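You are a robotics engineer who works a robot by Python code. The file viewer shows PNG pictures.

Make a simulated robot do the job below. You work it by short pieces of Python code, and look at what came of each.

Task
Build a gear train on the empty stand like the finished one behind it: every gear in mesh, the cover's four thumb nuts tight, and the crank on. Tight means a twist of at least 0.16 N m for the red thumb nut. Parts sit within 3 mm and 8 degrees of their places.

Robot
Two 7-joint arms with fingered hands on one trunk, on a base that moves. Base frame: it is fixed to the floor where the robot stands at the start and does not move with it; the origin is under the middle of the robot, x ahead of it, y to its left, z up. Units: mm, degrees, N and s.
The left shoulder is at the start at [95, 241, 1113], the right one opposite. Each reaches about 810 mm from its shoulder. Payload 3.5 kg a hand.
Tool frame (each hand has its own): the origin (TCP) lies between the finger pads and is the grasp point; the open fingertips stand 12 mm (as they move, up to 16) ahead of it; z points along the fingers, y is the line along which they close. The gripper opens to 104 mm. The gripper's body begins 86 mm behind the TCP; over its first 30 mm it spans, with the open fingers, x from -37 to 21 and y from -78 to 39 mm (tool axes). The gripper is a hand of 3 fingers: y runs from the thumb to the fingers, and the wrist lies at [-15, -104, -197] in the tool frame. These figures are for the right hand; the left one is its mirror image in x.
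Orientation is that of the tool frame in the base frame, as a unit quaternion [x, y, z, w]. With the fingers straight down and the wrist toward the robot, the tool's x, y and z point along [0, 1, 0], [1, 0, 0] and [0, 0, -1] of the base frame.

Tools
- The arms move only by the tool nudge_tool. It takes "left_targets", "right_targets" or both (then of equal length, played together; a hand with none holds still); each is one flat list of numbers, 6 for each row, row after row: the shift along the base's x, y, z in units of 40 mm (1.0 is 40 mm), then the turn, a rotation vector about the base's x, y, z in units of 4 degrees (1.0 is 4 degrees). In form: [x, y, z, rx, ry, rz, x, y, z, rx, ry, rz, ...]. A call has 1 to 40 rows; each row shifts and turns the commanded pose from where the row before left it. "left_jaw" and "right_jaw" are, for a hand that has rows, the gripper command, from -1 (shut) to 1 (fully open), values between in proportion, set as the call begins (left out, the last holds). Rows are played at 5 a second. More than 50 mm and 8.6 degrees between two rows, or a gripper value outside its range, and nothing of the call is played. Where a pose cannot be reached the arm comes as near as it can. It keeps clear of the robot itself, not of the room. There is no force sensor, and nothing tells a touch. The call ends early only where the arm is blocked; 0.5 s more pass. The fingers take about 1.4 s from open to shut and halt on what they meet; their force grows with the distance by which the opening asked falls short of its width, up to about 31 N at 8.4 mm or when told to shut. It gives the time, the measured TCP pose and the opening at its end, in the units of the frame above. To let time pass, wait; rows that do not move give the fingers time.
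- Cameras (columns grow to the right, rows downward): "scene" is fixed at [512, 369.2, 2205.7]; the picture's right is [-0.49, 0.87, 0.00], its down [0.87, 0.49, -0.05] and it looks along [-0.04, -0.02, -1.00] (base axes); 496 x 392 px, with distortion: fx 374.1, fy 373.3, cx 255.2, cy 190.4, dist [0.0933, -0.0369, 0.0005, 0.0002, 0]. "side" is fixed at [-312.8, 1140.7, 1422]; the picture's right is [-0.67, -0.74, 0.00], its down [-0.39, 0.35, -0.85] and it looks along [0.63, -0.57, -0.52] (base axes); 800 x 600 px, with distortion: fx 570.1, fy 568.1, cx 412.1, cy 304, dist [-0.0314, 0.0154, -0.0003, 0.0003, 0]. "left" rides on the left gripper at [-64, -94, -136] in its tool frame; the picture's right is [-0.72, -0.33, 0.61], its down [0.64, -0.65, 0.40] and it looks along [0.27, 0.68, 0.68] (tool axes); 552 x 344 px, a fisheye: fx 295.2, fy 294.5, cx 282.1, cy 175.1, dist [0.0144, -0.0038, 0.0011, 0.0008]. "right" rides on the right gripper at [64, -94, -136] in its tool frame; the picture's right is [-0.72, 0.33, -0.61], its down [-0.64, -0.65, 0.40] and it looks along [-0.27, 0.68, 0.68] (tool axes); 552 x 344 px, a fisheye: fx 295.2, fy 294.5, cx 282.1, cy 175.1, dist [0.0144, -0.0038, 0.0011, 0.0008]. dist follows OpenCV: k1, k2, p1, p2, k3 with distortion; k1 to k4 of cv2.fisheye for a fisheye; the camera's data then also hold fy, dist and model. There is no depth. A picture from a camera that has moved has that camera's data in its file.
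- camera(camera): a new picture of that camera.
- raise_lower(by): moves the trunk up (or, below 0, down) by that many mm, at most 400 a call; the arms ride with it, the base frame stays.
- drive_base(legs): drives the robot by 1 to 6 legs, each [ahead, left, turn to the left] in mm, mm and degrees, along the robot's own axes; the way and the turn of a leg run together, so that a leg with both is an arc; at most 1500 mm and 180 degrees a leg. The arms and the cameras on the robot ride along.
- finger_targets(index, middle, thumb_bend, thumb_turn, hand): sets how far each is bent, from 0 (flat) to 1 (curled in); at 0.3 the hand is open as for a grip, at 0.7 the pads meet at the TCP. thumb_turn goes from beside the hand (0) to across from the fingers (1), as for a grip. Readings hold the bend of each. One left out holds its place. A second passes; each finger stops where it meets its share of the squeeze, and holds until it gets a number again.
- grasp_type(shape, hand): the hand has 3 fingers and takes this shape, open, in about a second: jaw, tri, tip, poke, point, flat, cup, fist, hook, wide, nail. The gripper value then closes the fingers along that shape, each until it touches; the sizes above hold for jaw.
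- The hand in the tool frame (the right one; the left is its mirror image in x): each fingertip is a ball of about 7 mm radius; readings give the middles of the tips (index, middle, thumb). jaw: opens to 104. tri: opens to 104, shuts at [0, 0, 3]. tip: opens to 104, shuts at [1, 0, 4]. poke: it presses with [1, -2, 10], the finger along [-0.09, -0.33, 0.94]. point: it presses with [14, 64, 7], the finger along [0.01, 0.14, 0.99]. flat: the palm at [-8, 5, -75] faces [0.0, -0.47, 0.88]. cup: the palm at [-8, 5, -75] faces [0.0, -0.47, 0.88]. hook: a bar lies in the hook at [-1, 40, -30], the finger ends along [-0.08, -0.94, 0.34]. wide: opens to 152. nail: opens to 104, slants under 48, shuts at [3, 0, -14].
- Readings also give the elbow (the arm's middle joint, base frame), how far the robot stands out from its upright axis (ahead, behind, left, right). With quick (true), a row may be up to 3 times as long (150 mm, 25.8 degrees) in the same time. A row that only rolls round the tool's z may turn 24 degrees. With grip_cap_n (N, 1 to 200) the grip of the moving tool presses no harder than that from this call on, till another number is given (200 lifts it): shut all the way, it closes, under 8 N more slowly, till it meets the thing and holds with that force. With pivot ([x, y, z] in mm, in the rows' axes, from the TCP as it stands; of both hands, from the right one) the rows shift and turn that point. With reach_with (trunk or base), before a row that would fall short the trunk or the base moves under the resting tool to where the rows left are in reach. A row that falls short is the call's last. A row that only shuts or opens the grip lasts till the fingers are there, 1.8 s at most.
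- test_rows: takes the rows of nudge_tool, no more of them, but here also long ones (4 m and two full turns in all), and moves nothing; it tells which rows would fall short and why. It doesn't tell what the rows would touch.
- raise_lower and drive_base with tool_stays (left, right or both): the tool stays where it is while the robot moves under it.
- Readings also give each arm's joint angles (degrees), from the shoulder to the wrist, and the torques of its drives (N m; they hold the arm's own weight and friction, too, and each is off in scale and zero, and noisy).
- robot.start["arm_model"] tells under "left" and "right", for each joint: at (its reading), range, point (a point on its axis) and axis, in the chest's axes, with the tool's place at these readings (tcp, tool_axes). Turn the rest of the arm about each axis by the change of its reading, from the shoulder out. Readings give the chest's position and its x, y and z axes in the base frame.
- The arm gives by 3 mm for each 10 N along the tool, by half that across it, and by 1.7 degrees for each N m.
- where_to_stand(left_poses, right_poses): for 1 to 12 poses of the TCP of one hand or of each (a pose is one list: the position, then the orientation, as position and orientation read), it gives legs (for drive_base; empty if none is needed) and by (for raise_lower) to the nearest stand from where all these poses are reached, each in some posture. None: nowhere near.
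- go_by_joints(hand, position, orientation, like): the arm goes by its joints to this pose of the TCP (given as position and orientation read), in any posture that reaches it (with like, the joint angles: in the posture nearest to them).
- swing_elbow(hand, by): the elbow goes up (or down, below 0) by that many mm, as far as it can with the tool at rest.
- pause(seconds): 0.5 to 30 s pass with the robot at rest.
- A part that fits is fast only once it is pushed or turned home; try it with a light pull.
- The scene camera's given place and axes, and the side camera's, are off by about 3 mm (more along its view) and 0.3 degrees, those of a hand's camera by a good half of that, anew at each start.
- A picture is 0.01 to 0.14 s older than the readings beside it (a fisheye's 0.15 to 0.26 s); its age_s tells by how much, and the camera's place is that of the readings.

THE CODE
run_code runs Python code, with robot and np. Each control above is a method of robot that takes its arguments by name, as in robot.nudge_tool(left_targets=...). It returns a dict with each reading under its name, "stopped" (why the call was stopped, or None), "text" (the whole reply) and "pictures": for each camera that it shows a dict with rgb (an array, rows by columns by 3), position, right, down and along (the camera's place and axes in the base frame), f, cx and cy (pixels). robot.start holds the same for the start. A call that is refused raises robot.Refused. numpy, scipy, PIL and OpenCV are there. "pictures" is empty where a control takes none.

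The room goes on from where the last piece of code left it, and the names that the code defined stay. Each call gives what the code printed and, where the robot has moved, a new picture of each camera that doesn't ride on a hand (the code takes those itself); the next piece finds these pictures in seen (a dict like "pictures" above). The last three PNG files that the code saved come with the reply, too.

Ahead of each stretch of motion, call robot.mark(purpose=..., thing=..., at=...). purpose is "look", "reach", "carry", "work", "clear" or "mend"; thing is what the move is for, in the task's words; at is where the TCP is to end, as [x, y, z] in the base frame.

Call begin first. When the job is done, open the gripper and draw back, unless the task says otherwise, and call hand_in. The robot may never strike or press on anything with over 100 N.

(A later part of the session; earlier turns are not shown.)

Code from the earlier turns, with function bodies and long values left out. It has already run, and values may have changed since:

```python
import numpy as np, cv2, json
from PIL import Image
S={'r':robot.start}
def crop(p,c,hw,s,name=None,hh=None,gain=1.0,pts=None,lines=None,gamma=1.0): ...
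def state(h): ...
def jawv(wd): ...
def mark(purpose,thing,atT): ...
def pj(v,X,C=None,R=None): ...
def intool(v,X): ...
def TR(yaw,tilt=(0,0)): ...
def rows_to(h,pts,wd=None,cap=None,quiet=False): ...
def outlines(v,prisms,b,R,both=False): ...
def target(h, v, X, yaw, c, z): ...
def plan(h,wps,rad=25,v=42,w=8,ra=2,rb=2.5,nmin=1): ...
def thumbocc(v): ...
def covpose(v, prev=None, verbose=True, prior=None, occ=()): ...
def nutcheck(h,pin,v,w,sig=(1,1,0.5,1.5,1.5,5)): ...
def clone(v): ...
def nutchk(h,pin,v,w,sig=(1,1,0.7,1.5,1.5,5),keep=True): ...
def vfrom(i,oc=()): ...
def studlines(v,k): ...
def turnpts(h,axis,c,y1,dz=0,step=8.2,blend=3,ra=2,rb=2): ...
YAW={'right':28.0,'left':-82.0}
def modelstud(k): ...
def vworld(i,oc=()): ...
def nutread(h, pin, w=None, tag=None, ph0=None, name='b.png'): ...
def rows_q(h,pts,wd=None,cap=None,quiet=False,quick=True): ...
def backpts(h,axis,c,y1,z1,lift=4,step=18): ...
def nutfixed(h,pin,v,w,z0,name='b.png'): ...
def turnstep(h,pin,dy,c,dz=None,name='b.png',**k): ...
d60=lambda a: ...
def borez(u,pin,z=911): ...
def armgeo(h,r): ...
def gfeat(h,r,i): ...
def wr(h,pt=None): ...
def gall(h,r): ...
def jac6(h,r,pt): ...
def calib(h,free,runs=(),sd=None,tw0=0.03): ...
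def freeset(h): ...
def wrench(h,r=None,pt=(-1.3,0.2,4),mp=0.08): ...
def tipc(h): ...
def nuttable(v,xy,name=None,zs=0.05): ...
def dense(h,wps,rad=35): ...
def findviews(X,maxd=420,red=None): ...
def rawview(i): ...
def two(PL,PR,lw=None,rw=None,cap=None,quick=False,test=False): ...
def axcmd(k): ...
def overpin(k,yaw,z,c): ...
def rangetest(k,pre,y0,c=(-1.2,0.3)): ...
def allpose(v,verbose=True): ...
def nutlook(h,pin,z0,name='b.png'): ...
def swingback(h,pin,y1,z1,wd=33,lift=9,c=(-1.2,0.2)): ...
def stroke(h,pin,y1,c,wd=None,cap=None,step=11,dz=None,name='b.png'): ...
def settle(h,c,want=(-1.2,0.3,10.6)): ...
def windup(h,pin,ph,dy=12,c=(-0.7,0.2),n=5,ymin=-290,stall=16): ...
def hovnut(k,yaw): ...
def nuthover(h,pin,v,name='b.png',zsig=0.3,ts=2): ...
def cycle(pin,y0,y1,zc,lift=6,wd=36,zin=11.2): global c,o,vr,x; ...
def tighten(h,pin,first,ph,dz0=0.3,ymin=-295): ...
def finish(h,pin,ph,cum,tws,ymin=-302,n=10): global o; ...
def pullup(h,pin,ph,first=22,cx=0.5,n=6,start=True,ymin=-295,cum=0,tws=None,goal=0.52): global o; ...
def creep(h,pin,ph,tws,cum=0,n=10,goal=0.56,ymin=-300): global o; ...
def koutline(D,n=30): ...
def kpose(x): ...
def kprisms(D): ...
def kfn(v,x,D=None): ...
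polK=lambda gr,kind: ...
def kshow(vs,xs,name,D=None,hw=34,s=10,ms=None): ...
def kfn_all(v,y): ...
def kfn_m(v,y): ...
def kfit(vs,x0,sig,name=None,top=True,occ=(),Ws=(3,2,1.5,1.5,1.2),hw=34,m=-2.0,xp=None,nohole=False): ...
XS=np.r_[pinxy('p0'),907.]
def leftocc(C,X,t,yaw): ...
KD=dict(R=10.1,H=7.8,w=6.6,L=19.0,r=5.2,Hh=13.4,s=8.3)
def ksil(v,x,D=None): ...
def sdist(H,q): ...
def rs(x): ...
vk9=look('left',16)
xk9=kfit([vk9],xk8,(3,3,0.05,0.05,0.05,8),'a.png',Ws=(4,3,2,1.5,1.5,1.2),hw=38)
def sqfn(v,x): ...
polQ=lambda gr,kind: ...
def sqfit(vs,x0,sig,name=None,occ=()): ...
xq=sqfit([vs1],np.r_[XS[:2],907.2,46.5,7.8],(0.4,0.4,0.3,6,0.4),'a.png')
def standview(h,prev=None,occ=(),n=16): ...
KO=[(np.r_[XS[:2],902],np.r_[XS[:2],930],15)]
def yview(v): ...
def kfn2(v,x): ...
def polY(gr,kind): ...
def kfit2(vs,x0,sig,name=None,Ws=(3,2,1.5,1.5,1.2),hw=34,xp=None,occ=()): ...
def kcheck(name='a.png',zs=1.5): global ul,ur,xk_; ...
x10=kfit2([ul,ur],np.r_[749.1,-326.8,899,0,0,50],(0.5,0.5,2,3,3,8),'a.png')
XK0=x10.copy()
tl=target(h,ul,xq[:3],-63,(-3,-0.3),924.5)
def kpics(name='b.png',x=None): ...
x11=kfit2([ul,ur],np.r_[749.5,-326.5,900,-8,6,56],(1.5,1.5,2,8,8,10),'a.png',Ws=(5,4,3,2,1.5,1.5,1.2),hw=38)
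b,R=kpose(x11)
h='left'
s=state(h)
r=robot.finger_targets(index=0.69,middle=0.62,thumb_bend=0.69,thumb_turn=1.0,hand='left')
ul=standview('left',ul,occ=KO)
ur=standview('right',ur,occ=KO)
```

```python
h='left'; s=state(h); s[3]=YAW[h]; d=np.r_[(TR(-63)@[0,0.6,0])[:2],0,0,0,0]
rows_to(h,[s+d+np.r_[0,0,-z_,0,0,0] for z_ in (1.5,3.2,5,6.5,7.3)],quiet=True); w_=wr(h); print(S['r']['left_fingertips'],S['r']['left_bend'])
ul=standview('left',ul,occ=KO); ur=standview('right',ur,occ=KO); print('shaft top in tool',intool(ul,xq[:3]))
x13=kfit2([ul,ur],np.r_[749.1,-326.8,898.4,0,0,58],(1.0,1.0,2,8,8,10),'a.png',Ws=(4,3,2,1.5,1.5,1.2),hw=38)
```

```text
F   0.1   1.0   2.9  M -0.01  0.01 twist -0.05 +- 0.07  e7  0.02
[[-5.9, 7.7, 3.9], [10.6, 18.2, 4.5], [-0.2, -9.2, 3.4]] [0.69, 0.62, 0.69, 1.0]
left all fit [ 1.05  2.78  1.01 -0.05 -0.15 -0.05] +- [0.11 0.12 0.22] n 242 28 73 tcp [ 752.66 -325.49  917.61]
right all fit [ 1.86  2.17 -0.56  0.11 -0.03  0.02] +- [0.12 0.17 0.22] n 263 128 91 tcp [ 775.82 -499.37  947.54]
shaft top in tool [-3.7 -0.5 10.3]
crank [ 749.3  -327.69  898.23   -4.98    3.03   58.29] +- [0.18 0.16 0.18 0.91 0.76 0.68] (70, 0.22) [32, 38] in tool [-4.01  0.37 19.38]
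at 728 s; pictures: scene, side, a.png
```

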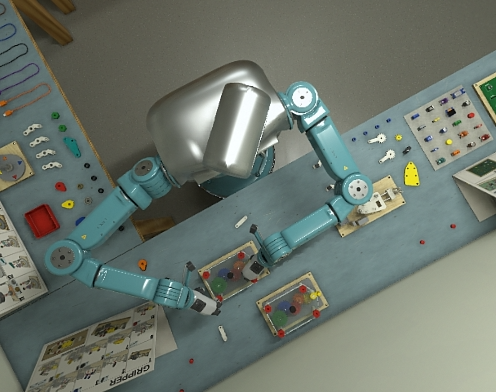

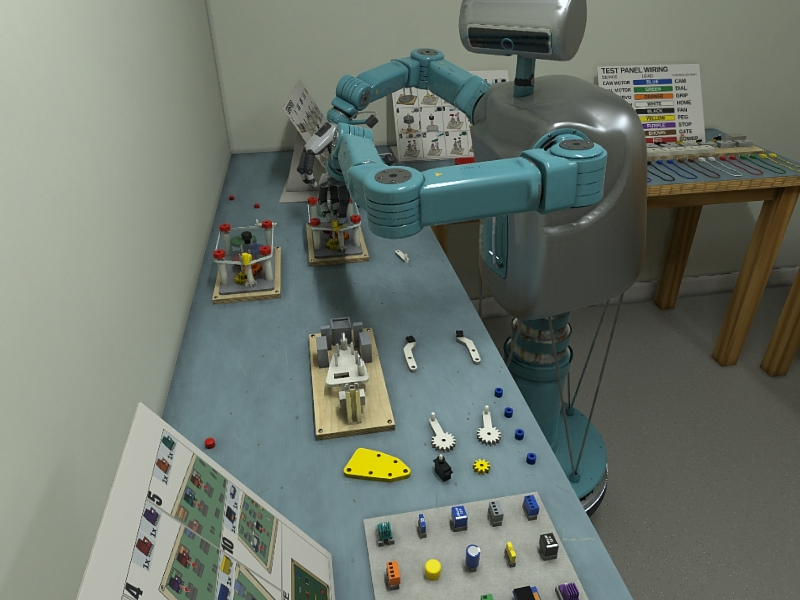

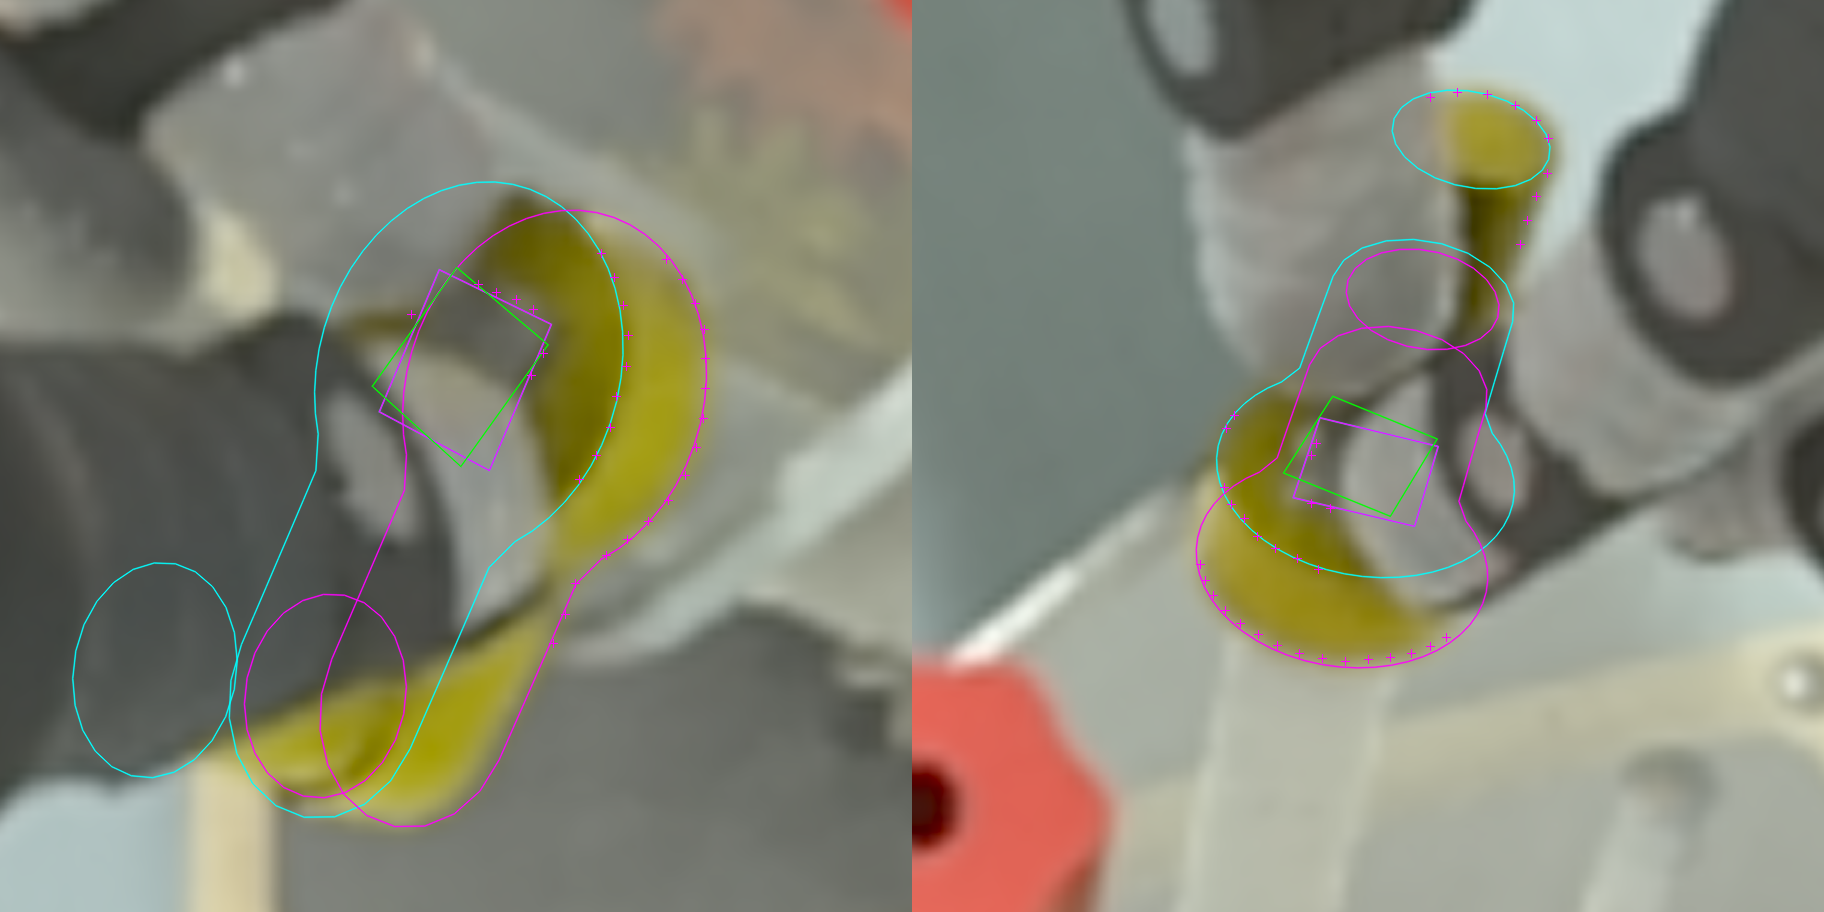

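```python
h='left'; s=state(h); s[3]=YAW[h]; d=np.r_[(TR(-63)@[-0.8,0.5,0])[:2],0,0,0,0]
rows_to(h,[s+d+np.r_[0,0,-z_,0,0,0] for z_ in (1.4,2.8,4.0)],quiet=True); w_=wr(h); print(S['r']['left_fingertips'],S['r']['left_bend'])
ul=standview('left',ul,occ=KO); ur=standview('right',ur,occ=KO); print('shaft top in tool',intool(ul,xq[:3]))
x14=kfit2([ul,ur],np.r_[749.1,-326.8,898.4,0,0,58],(1.0,1.0,2,8,8,10),'a.png',Ws=(4,3,2,1.5,1.5,1.2),hw=38)
Image.fromarray(np.hstack([crop(v['p'],pj(v,np.r_[XS[:2]+[3,3],907])[0],36,12,None,gamma=0.6,gain=1.3) for v in (ul,ur)])).save('b.png')
```

```text
F  -0.4   1.0   8.2  M  0.03 -0.00 twist -0.05 +- 0.08  e7 -0.00
[[-5.9, 7.7, 3.9], [10.6, 18.2, 4.5], [0.5, -9.9, 2.9]] [0.7, 0.62, 0.68, 1.0]
left all fit [ 1.04  2.57 -1.74 -0.36 -0.13 -0.16] +- [0.11 0.13 0.22] n 237 30 71 tcp [ 752.33 -326.49  916.66]
right all fit [ 1.55  2.16 -0.38  0.09 -0.07  0.01] +- [0.12 0.17 0.22] n 270 128 91 tcp [ 775.27 -499.18  947.72]
shaft top in tool [-3.  -1.3  9.3]
crank [ 749.81 -327.83  898.07   -6.1    -0.04   57.03] +- [0.18 0.16 0.16 1.06 0.85 0.75] (75, 0.2) [31, 44] in tool [-2.88 -0.07 18.57]
at 729 s; pictures: scene, side, a.png, b.png
```

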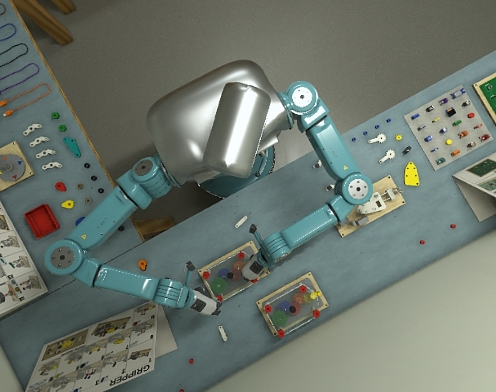

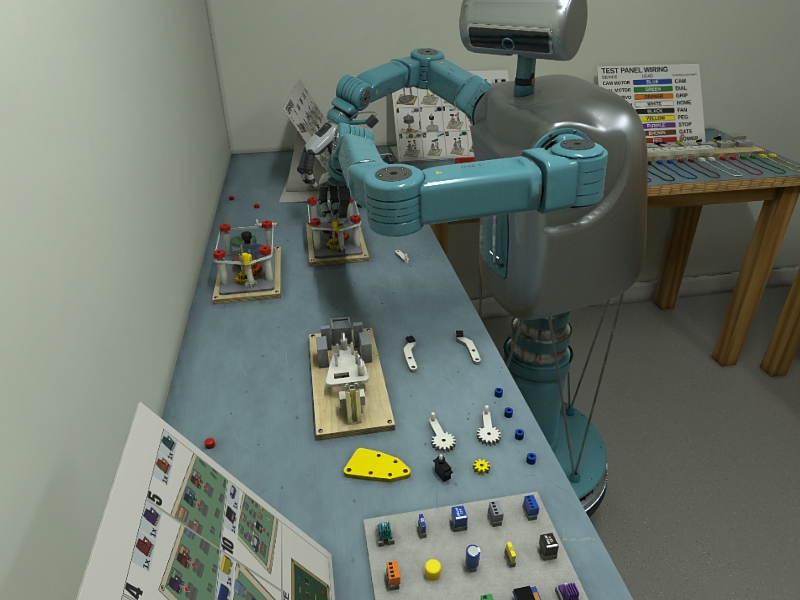

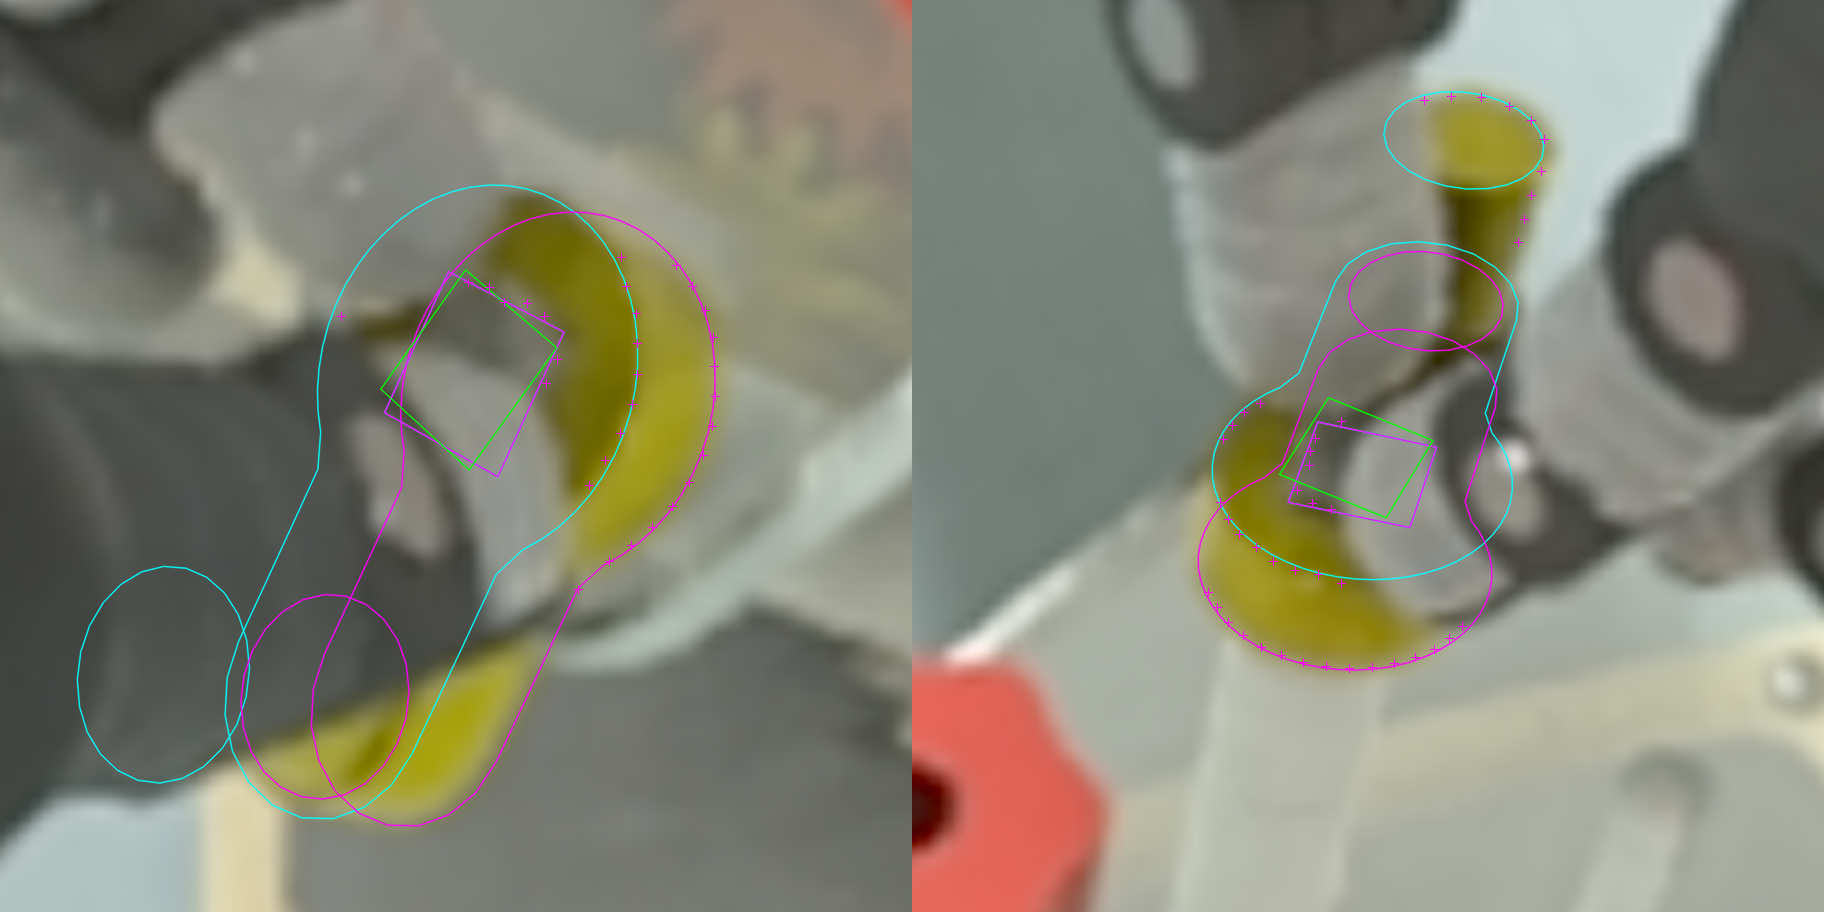

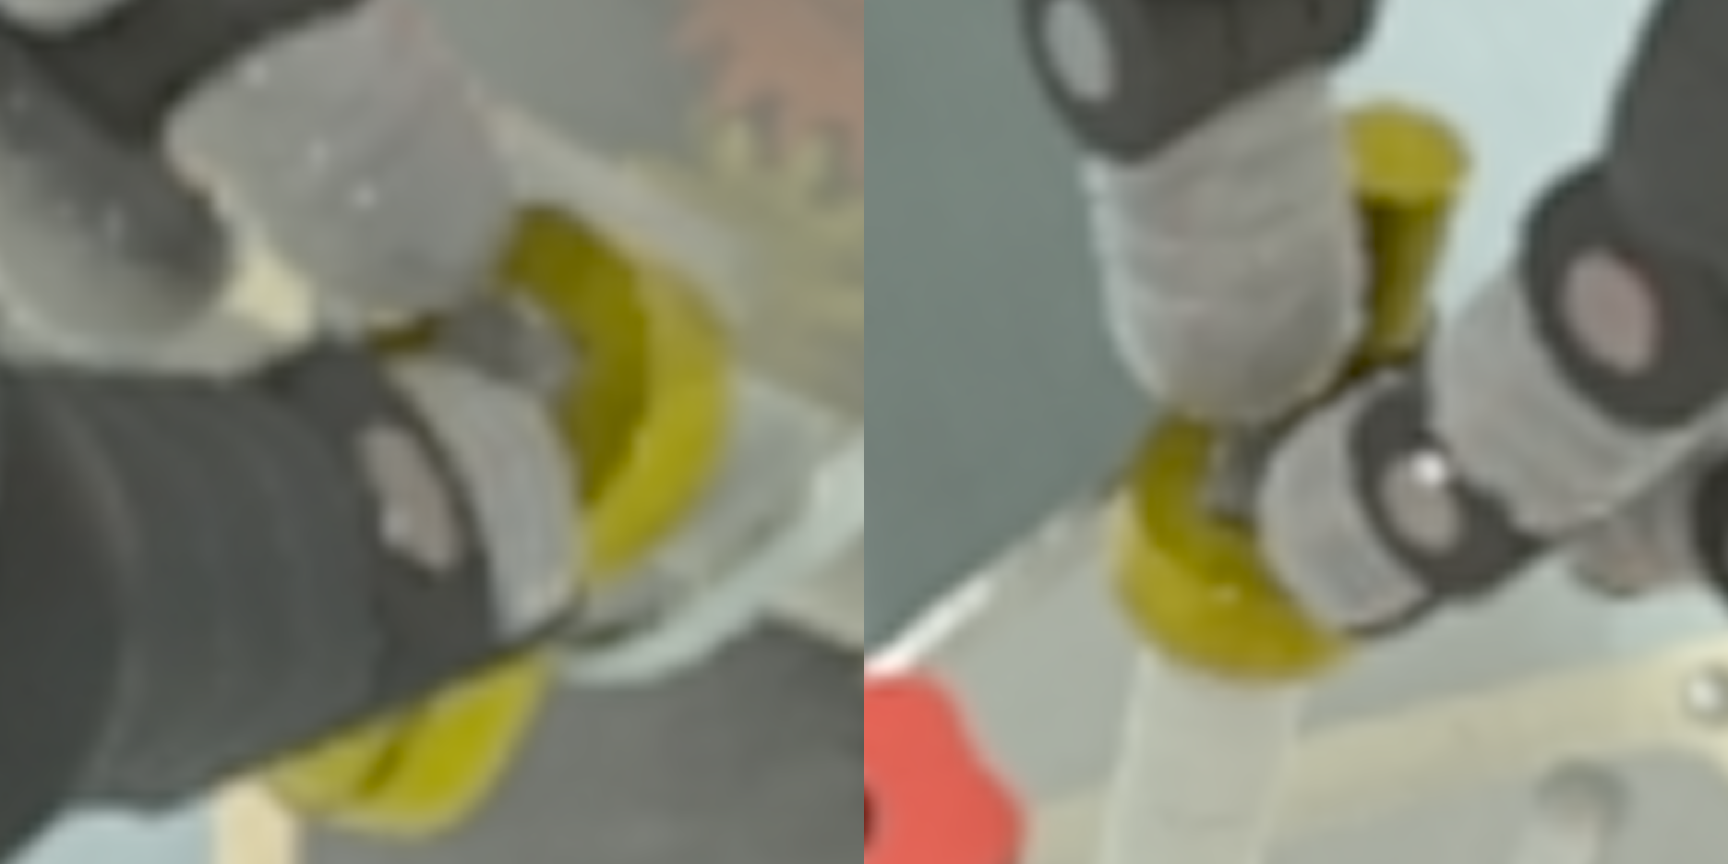

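```python
h='left'; s=state(h); s[3]=YAW[h]; UR1=ur; c_=(-3.0,-1.0); axc=s[:2]+(TR(s[3])@[c_[0],c_[1],0])[:2]
P=turnpts(h,axc,c_,-63+34,dz=0.8,step=4.5,ra=2,rb=2.5); mark('work','crank',P[-1]); print(len(P))
rows_to(h,P,quiet=True); YAW[h]=-29; wr(h); print(S['r']['left_fingertips'])
ul=standview('left',None,occ=KO); ur=standview('right',ur,occ=KO,n=24); print('shaft top in tool',intool(ul,xq[:3]))
x15=kfit2([ul,ur],np.r_[749.1,-326.8,898.3,-3,0,88],(1.0,1.0,2,8,8,15),'a.png',Ws=(6,4,3,2,1.5,1.5,1.2),hw=38)
Image.fromarray(np.hstack([crop(v['p'],(150,175),85,5,None,gamma=0.8,hh=95) for v in (UR1,ur)])).save('b.png')
```

```text
10
   F   1.0   2.3   5.6  M  0.04 -0.00 twist  0.07 +- 0.07  e7 -0.13
[[-5.4, 12.9, 5.4], [10.6, 18.2, 4.5], [0.5, -6.4, 3.2]]
left all fit [ 2.43  2.12 -1.08  0.   -0.51 -0.19] +- [0.12 0.11 0.18] n 216 15 87 tcp [ 750.68 -325.32  916.22]
right all fit [ 2.74  2.52 -0.57  0.08 -0.04  0.04] +- [0.12 0.17 0.22] n 264 144 88 tcp [ 775.23 -499.12  948.33]
shaft top in tool [-2.  -0.7  8.9]
crank [ 750.44 -326.94  897.36   -3.09   -2.45   56.79] +- [0.23 0.19 0.23 0.92 1.03 0.88] (79, 0.2) [26, 53] in tool [-1.51  0.47 18.86]
at 732 s; pictures: scene, side, a.png, b.png
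```

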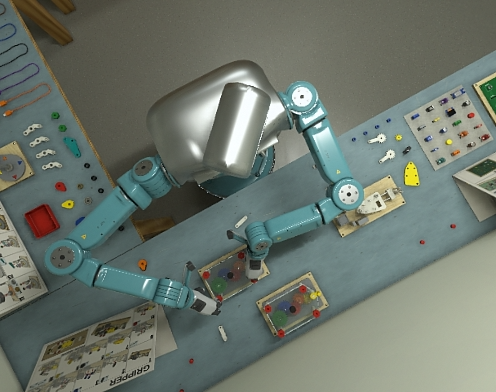

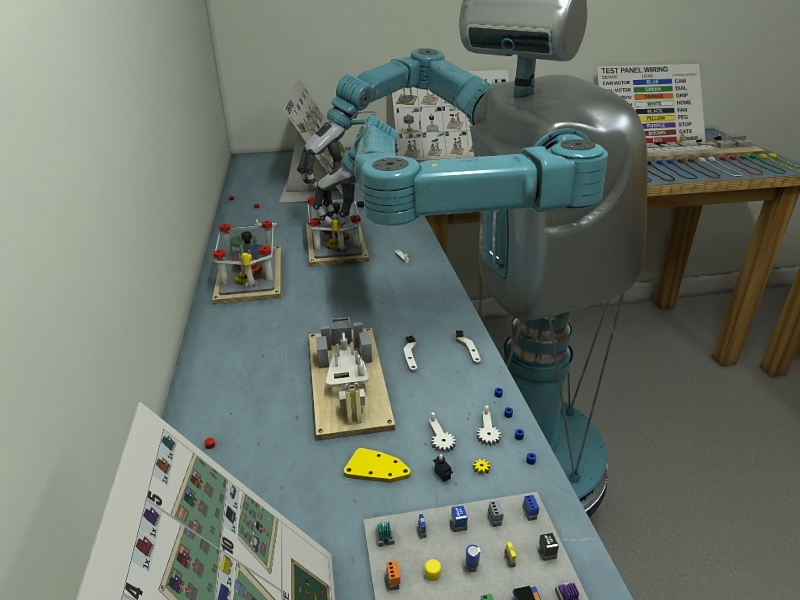

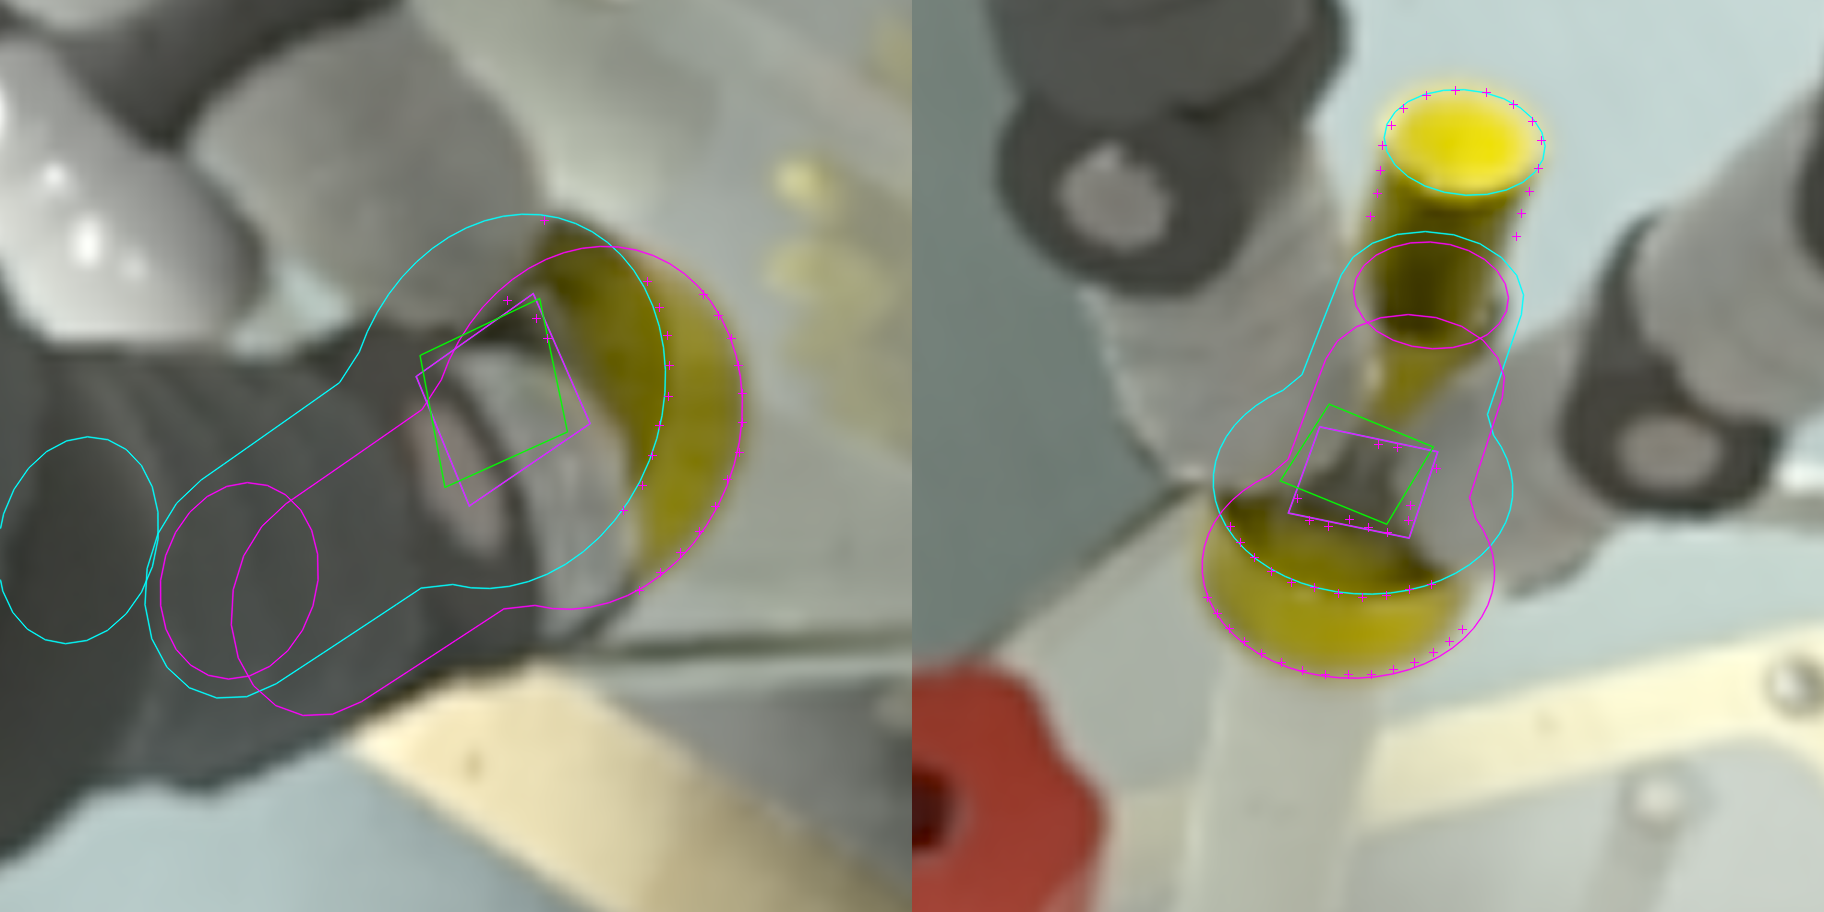

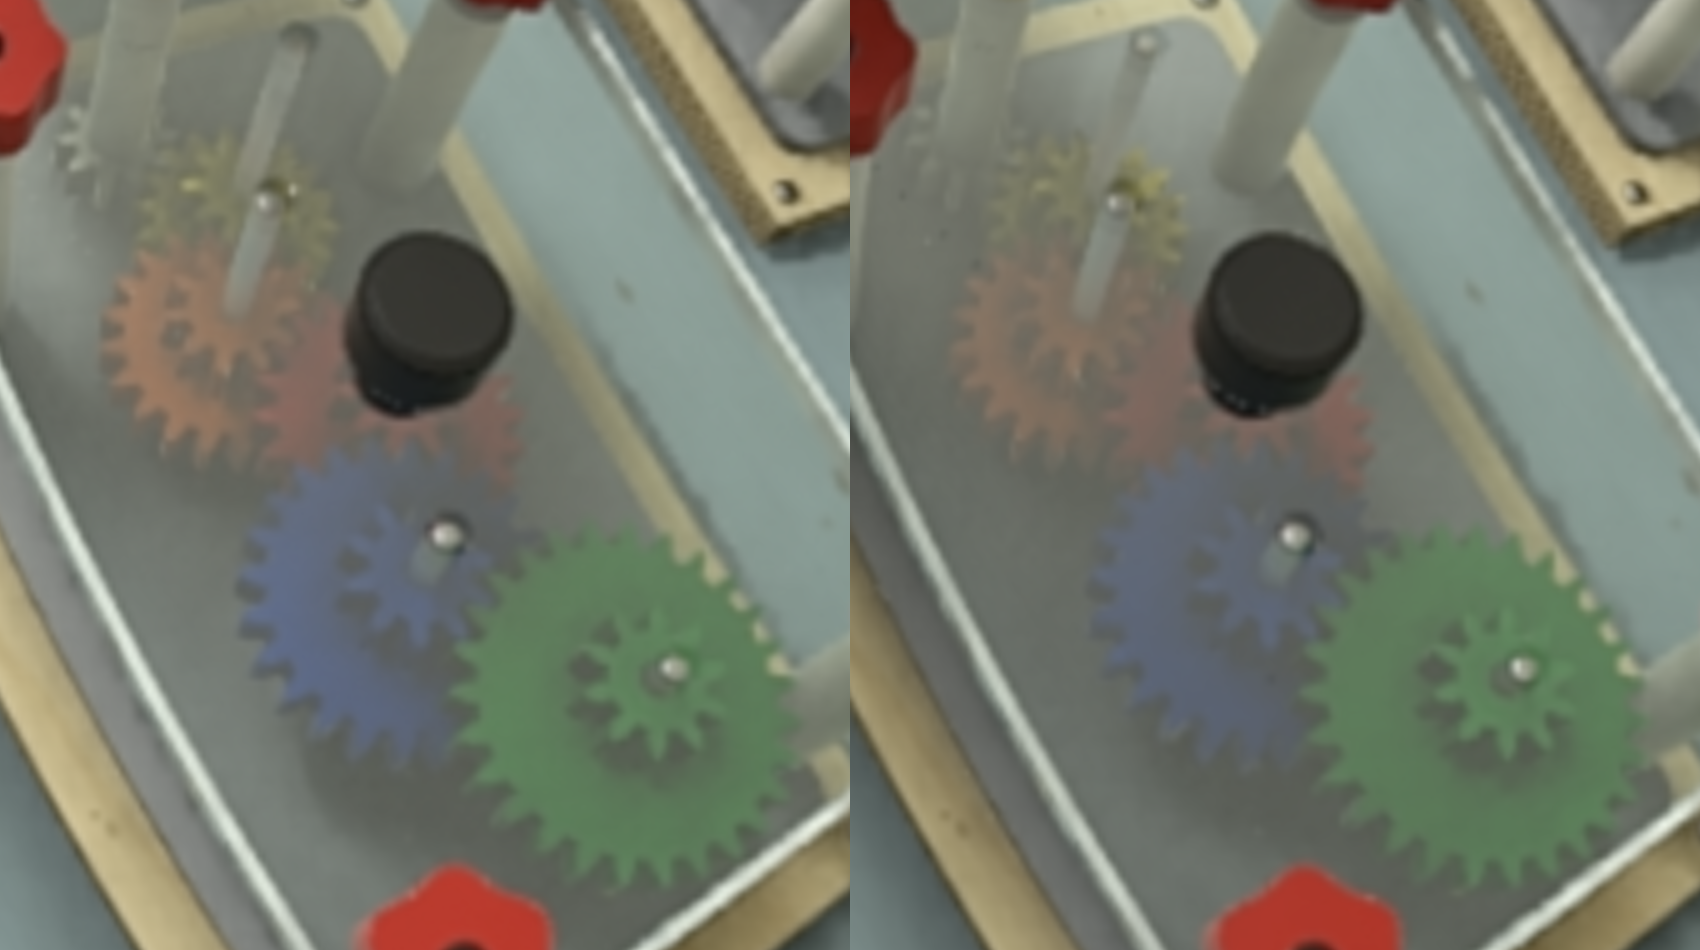

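```python
h='left'; s=state(h); s[3]=YAW[h]
OFF=np.array([1.2,1.6,-4.1])   # true - commanded, unloaded
MF=np.array([10.9,18.2,0])
def pushpose(beta,yaw,z=919.5,rad=22.7):
    p=xq[:2]+rad*np.array([np.cos(np.radians(beta)),np.sin(np.radians(beta))])-(TR(yaw)@MF)[:2]
    return np.r_[p-OFF[:2],z-OFF[2],yaw,0,0]
yawat=lambda be:-29+(be-5)*34/53
print(s,pushpose(5,-29))
P=[s+np.r_[0,0,3,0,0,0],pushpose(5,-29,918.8)]+[pushpose(be,yawat(be)) for be in (10,17,24,29,32,33)]
mark('work','crank',pushpose(58,5))
rows_to(h,P,wd=22,cap=8,quiet=True); YAW[h]=P[-1][3]; wr(h); print(S['r']['left_fingertips'])
ul=standview('left',None,occ=KO); ur=standview('right',ur,occ=KO,n=24); print('shaft top in tool',intool(ul,xq[:3]),'true-cmd',ul['t']-state(h)[:3])
x16=kfit2([ul,ur],np.r_[749.1,-326.8,898.3,-3,1,64],(1.0,1.0,2,8,8,15),'a.png',Ws=(6,4,3,2,1.5,1.5,1.2),hw=38)
Image.fromarray(np.hstack([crop(v['p'],(150,175),85,5,None,gamma=0.8,hh=95) for v in (UR1,ur)])).save('b.png')
```

```text
[ 749.8 -326.6  916.9  -29.     0.     0. ] [ 749.4 -327.1  923.6  -29.     0.     0. ]
   F   0.2  -0.1  -0.0  M  0.02  0.02 twist -0.05 +- 0.07  e7  0.01
[[-6.1, 17.4, 4.4], [10.6, 18.2, 4.5], [0.3, -20.1, 3.8]]
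left all fit [ 1.04  4.21 -1.33  0.11 -0.19 -0.88] +- [0.12 0.14 0.18] n 184 64 80 tcp [ 749.01 -320.92  920.37]
right all fit [ 2.85  2.6  -0.7   0.06 -0.01  0.04] +- [0.12 0.17 0.22] n 241 148 84 tcp [ 775.81 -499.23  947.8 ]
shaft top in tool [-5.6  1.3 13.1] true-cmd [ 2.   2.3 -3.2]
crank [ 748.62 -325.72  898.83   -3.69    3.09   61.37] +- [0.19 0.15 0.21 0.62 0.7  0.54] (118, 0.25) [52, 66] in tool [-4.75  0.61 21.54]
at 734 s; pictures: scene, side, a.png, b.png
```

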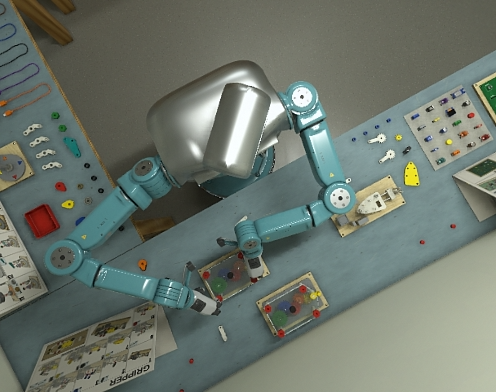

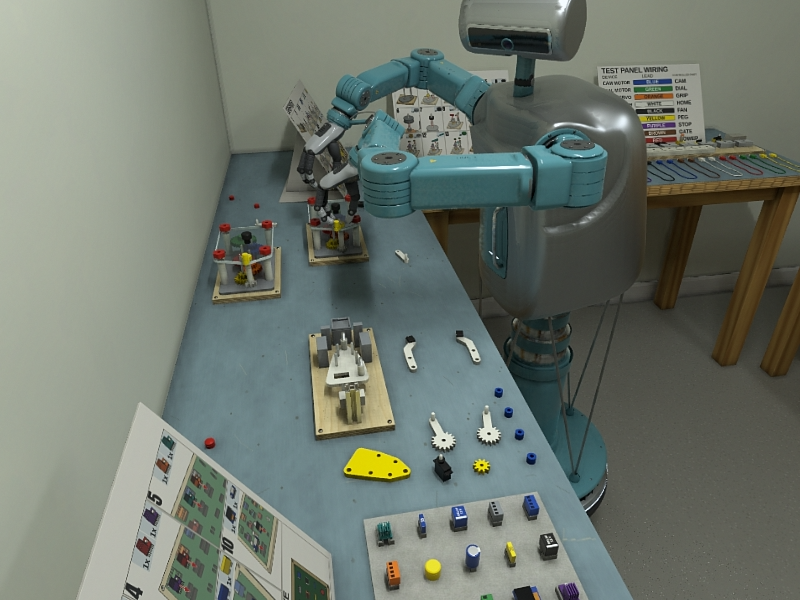

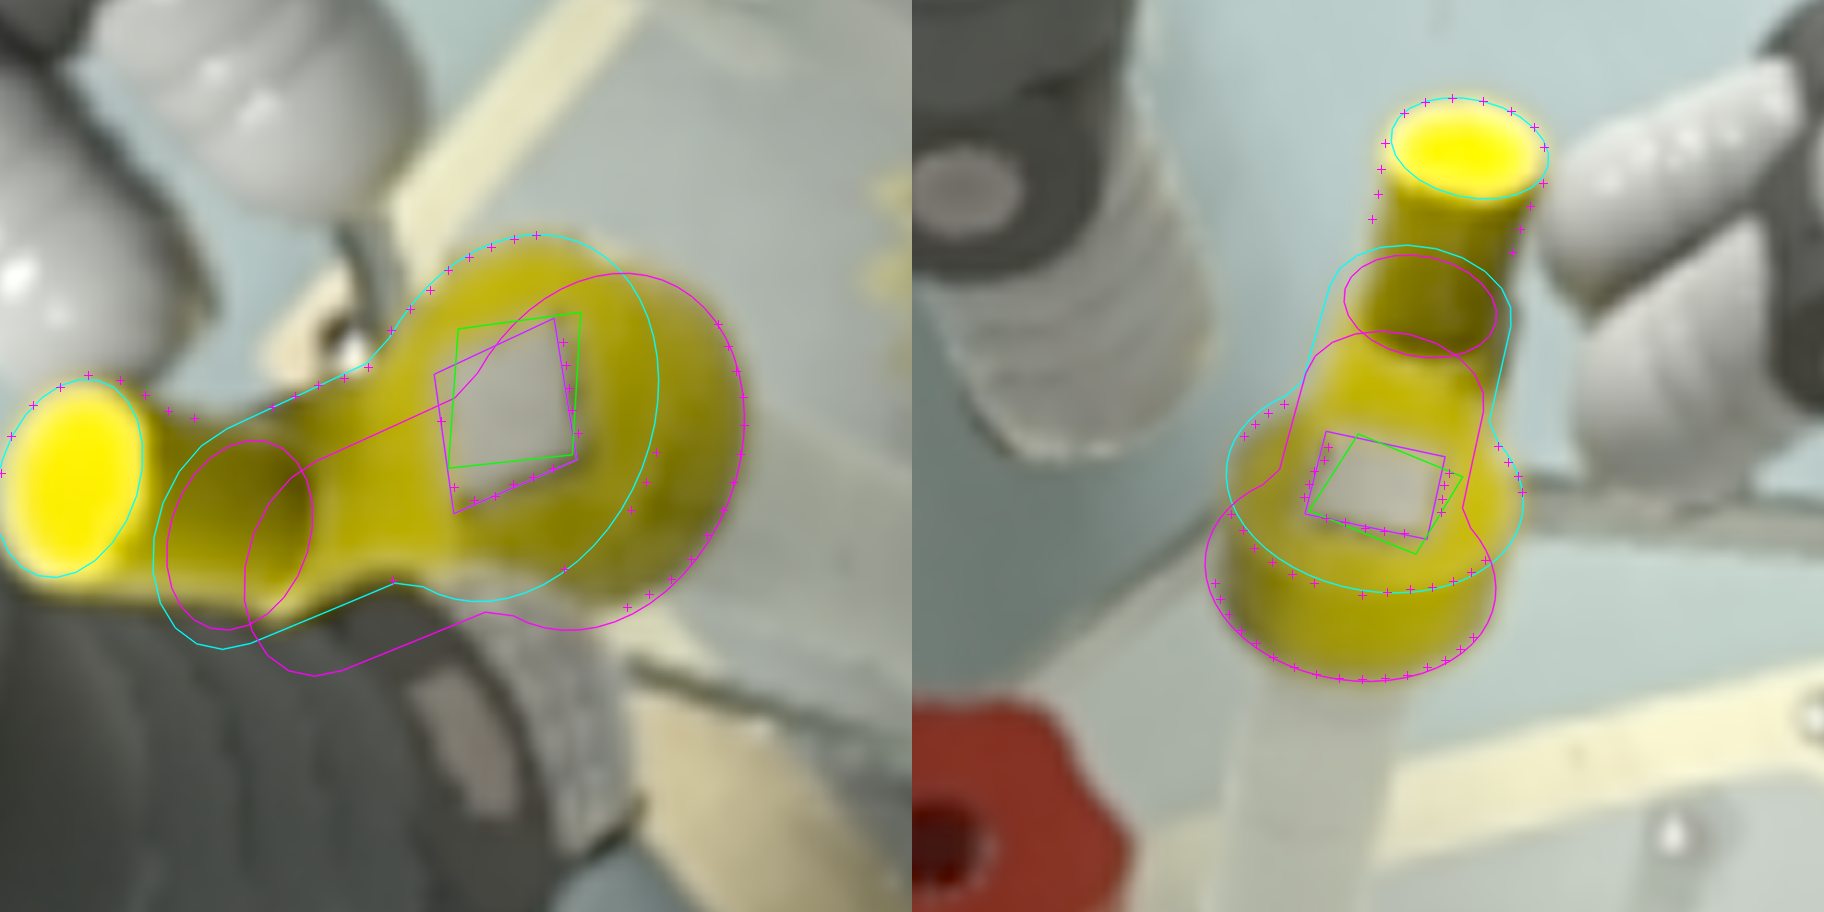

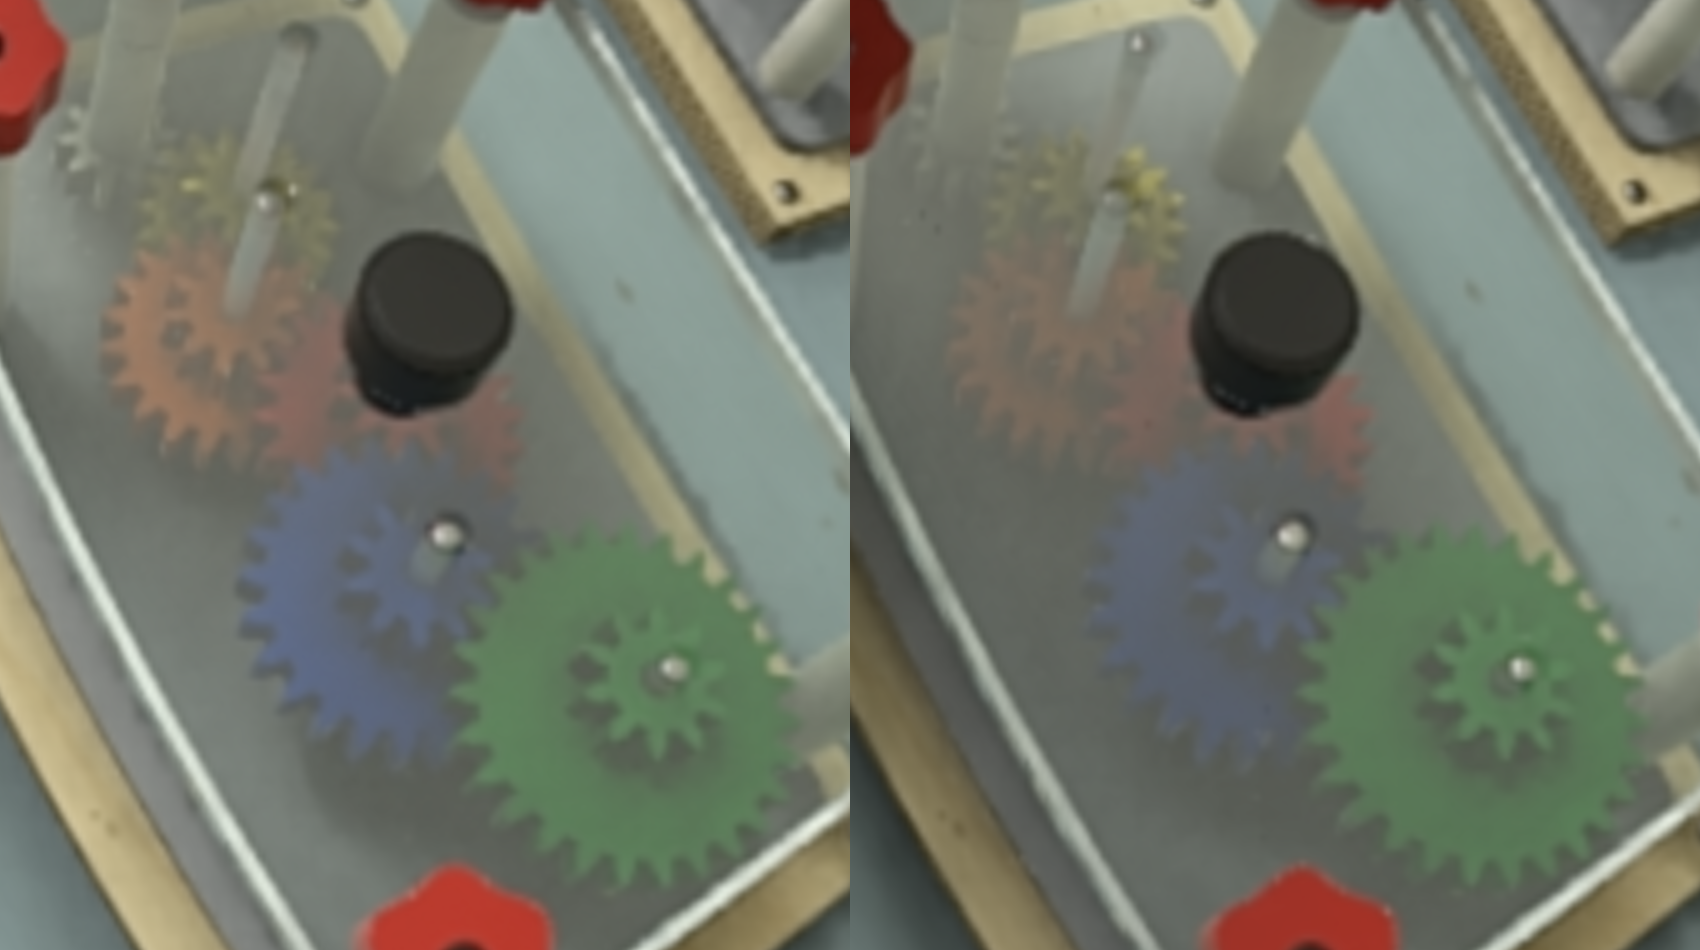

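```python
h='left'; OFF=np.array([1.8,2.1,-3.4]); UR2=ur
P=[pushpose(be,yawat(be)) for be in (37,42,47,49.5)]
rows_to(h,P,quiet=True); YAW[h]=P[-1][3]; wr(h); print(S['r']['left_fingertips'])
ul=standview('left',None,occ=KO); ur=standview('right',ur,occ=KO,n=24); print('shaft top in tool',intool(ul,xq[:3]),'true-cmd',ul['t']-state(h)[:3])
x17=kfit2([ul,ur],np.r_[749.1,-326.8,898.6,-3,1,76],(1.0,1.0,2,8,8,15),'a.png',Ws=(6,4,3,2,1.5,1.5,1.2),hw=38)
Image.fromarray(np.hstack([crop(v['p'],(115,150),55,8,None,gamma=0.8,hh=55) for v in (UR2,ur)])).save('b.png')
```

```text
F   0.2  -0.4  -0.3  M  0.02  0.02 twist -0.09 +- 0.07  e7  0.03
[[-6.1, 17.4, 4.4], [10.6, 18.2, 4.5], [0.3, -20.1, 3.8]]
left all fit [ 2.19  2.1   0.85 -0.08  0.01 -1.09] +- [0.11 0.12 0.17] n 150 71 84 tcp [ 745.66 -321.14  919.85]
right all fit [ 2.58  2.34 -0.15  0.15 -0.09  0.04] +- [0.12 0.15 0.21] n 238 156 82 tcp [ 775.89 -499.49  947.95]
shaft top in tool [-5.4  3.7 12.6] true-cmd [ 1.9  1.2 -3. ]
crank [ 748.75 -325.97  897.93   -1.68    1.25   80.07] +- [0.2  0.17 0.25 0.67 0.69 0.61] (126, 0.28) [64, 62] in tool [-4.64  3.26 21.94]
at 735 s; pictures: scene, side, a.png, b.png
```

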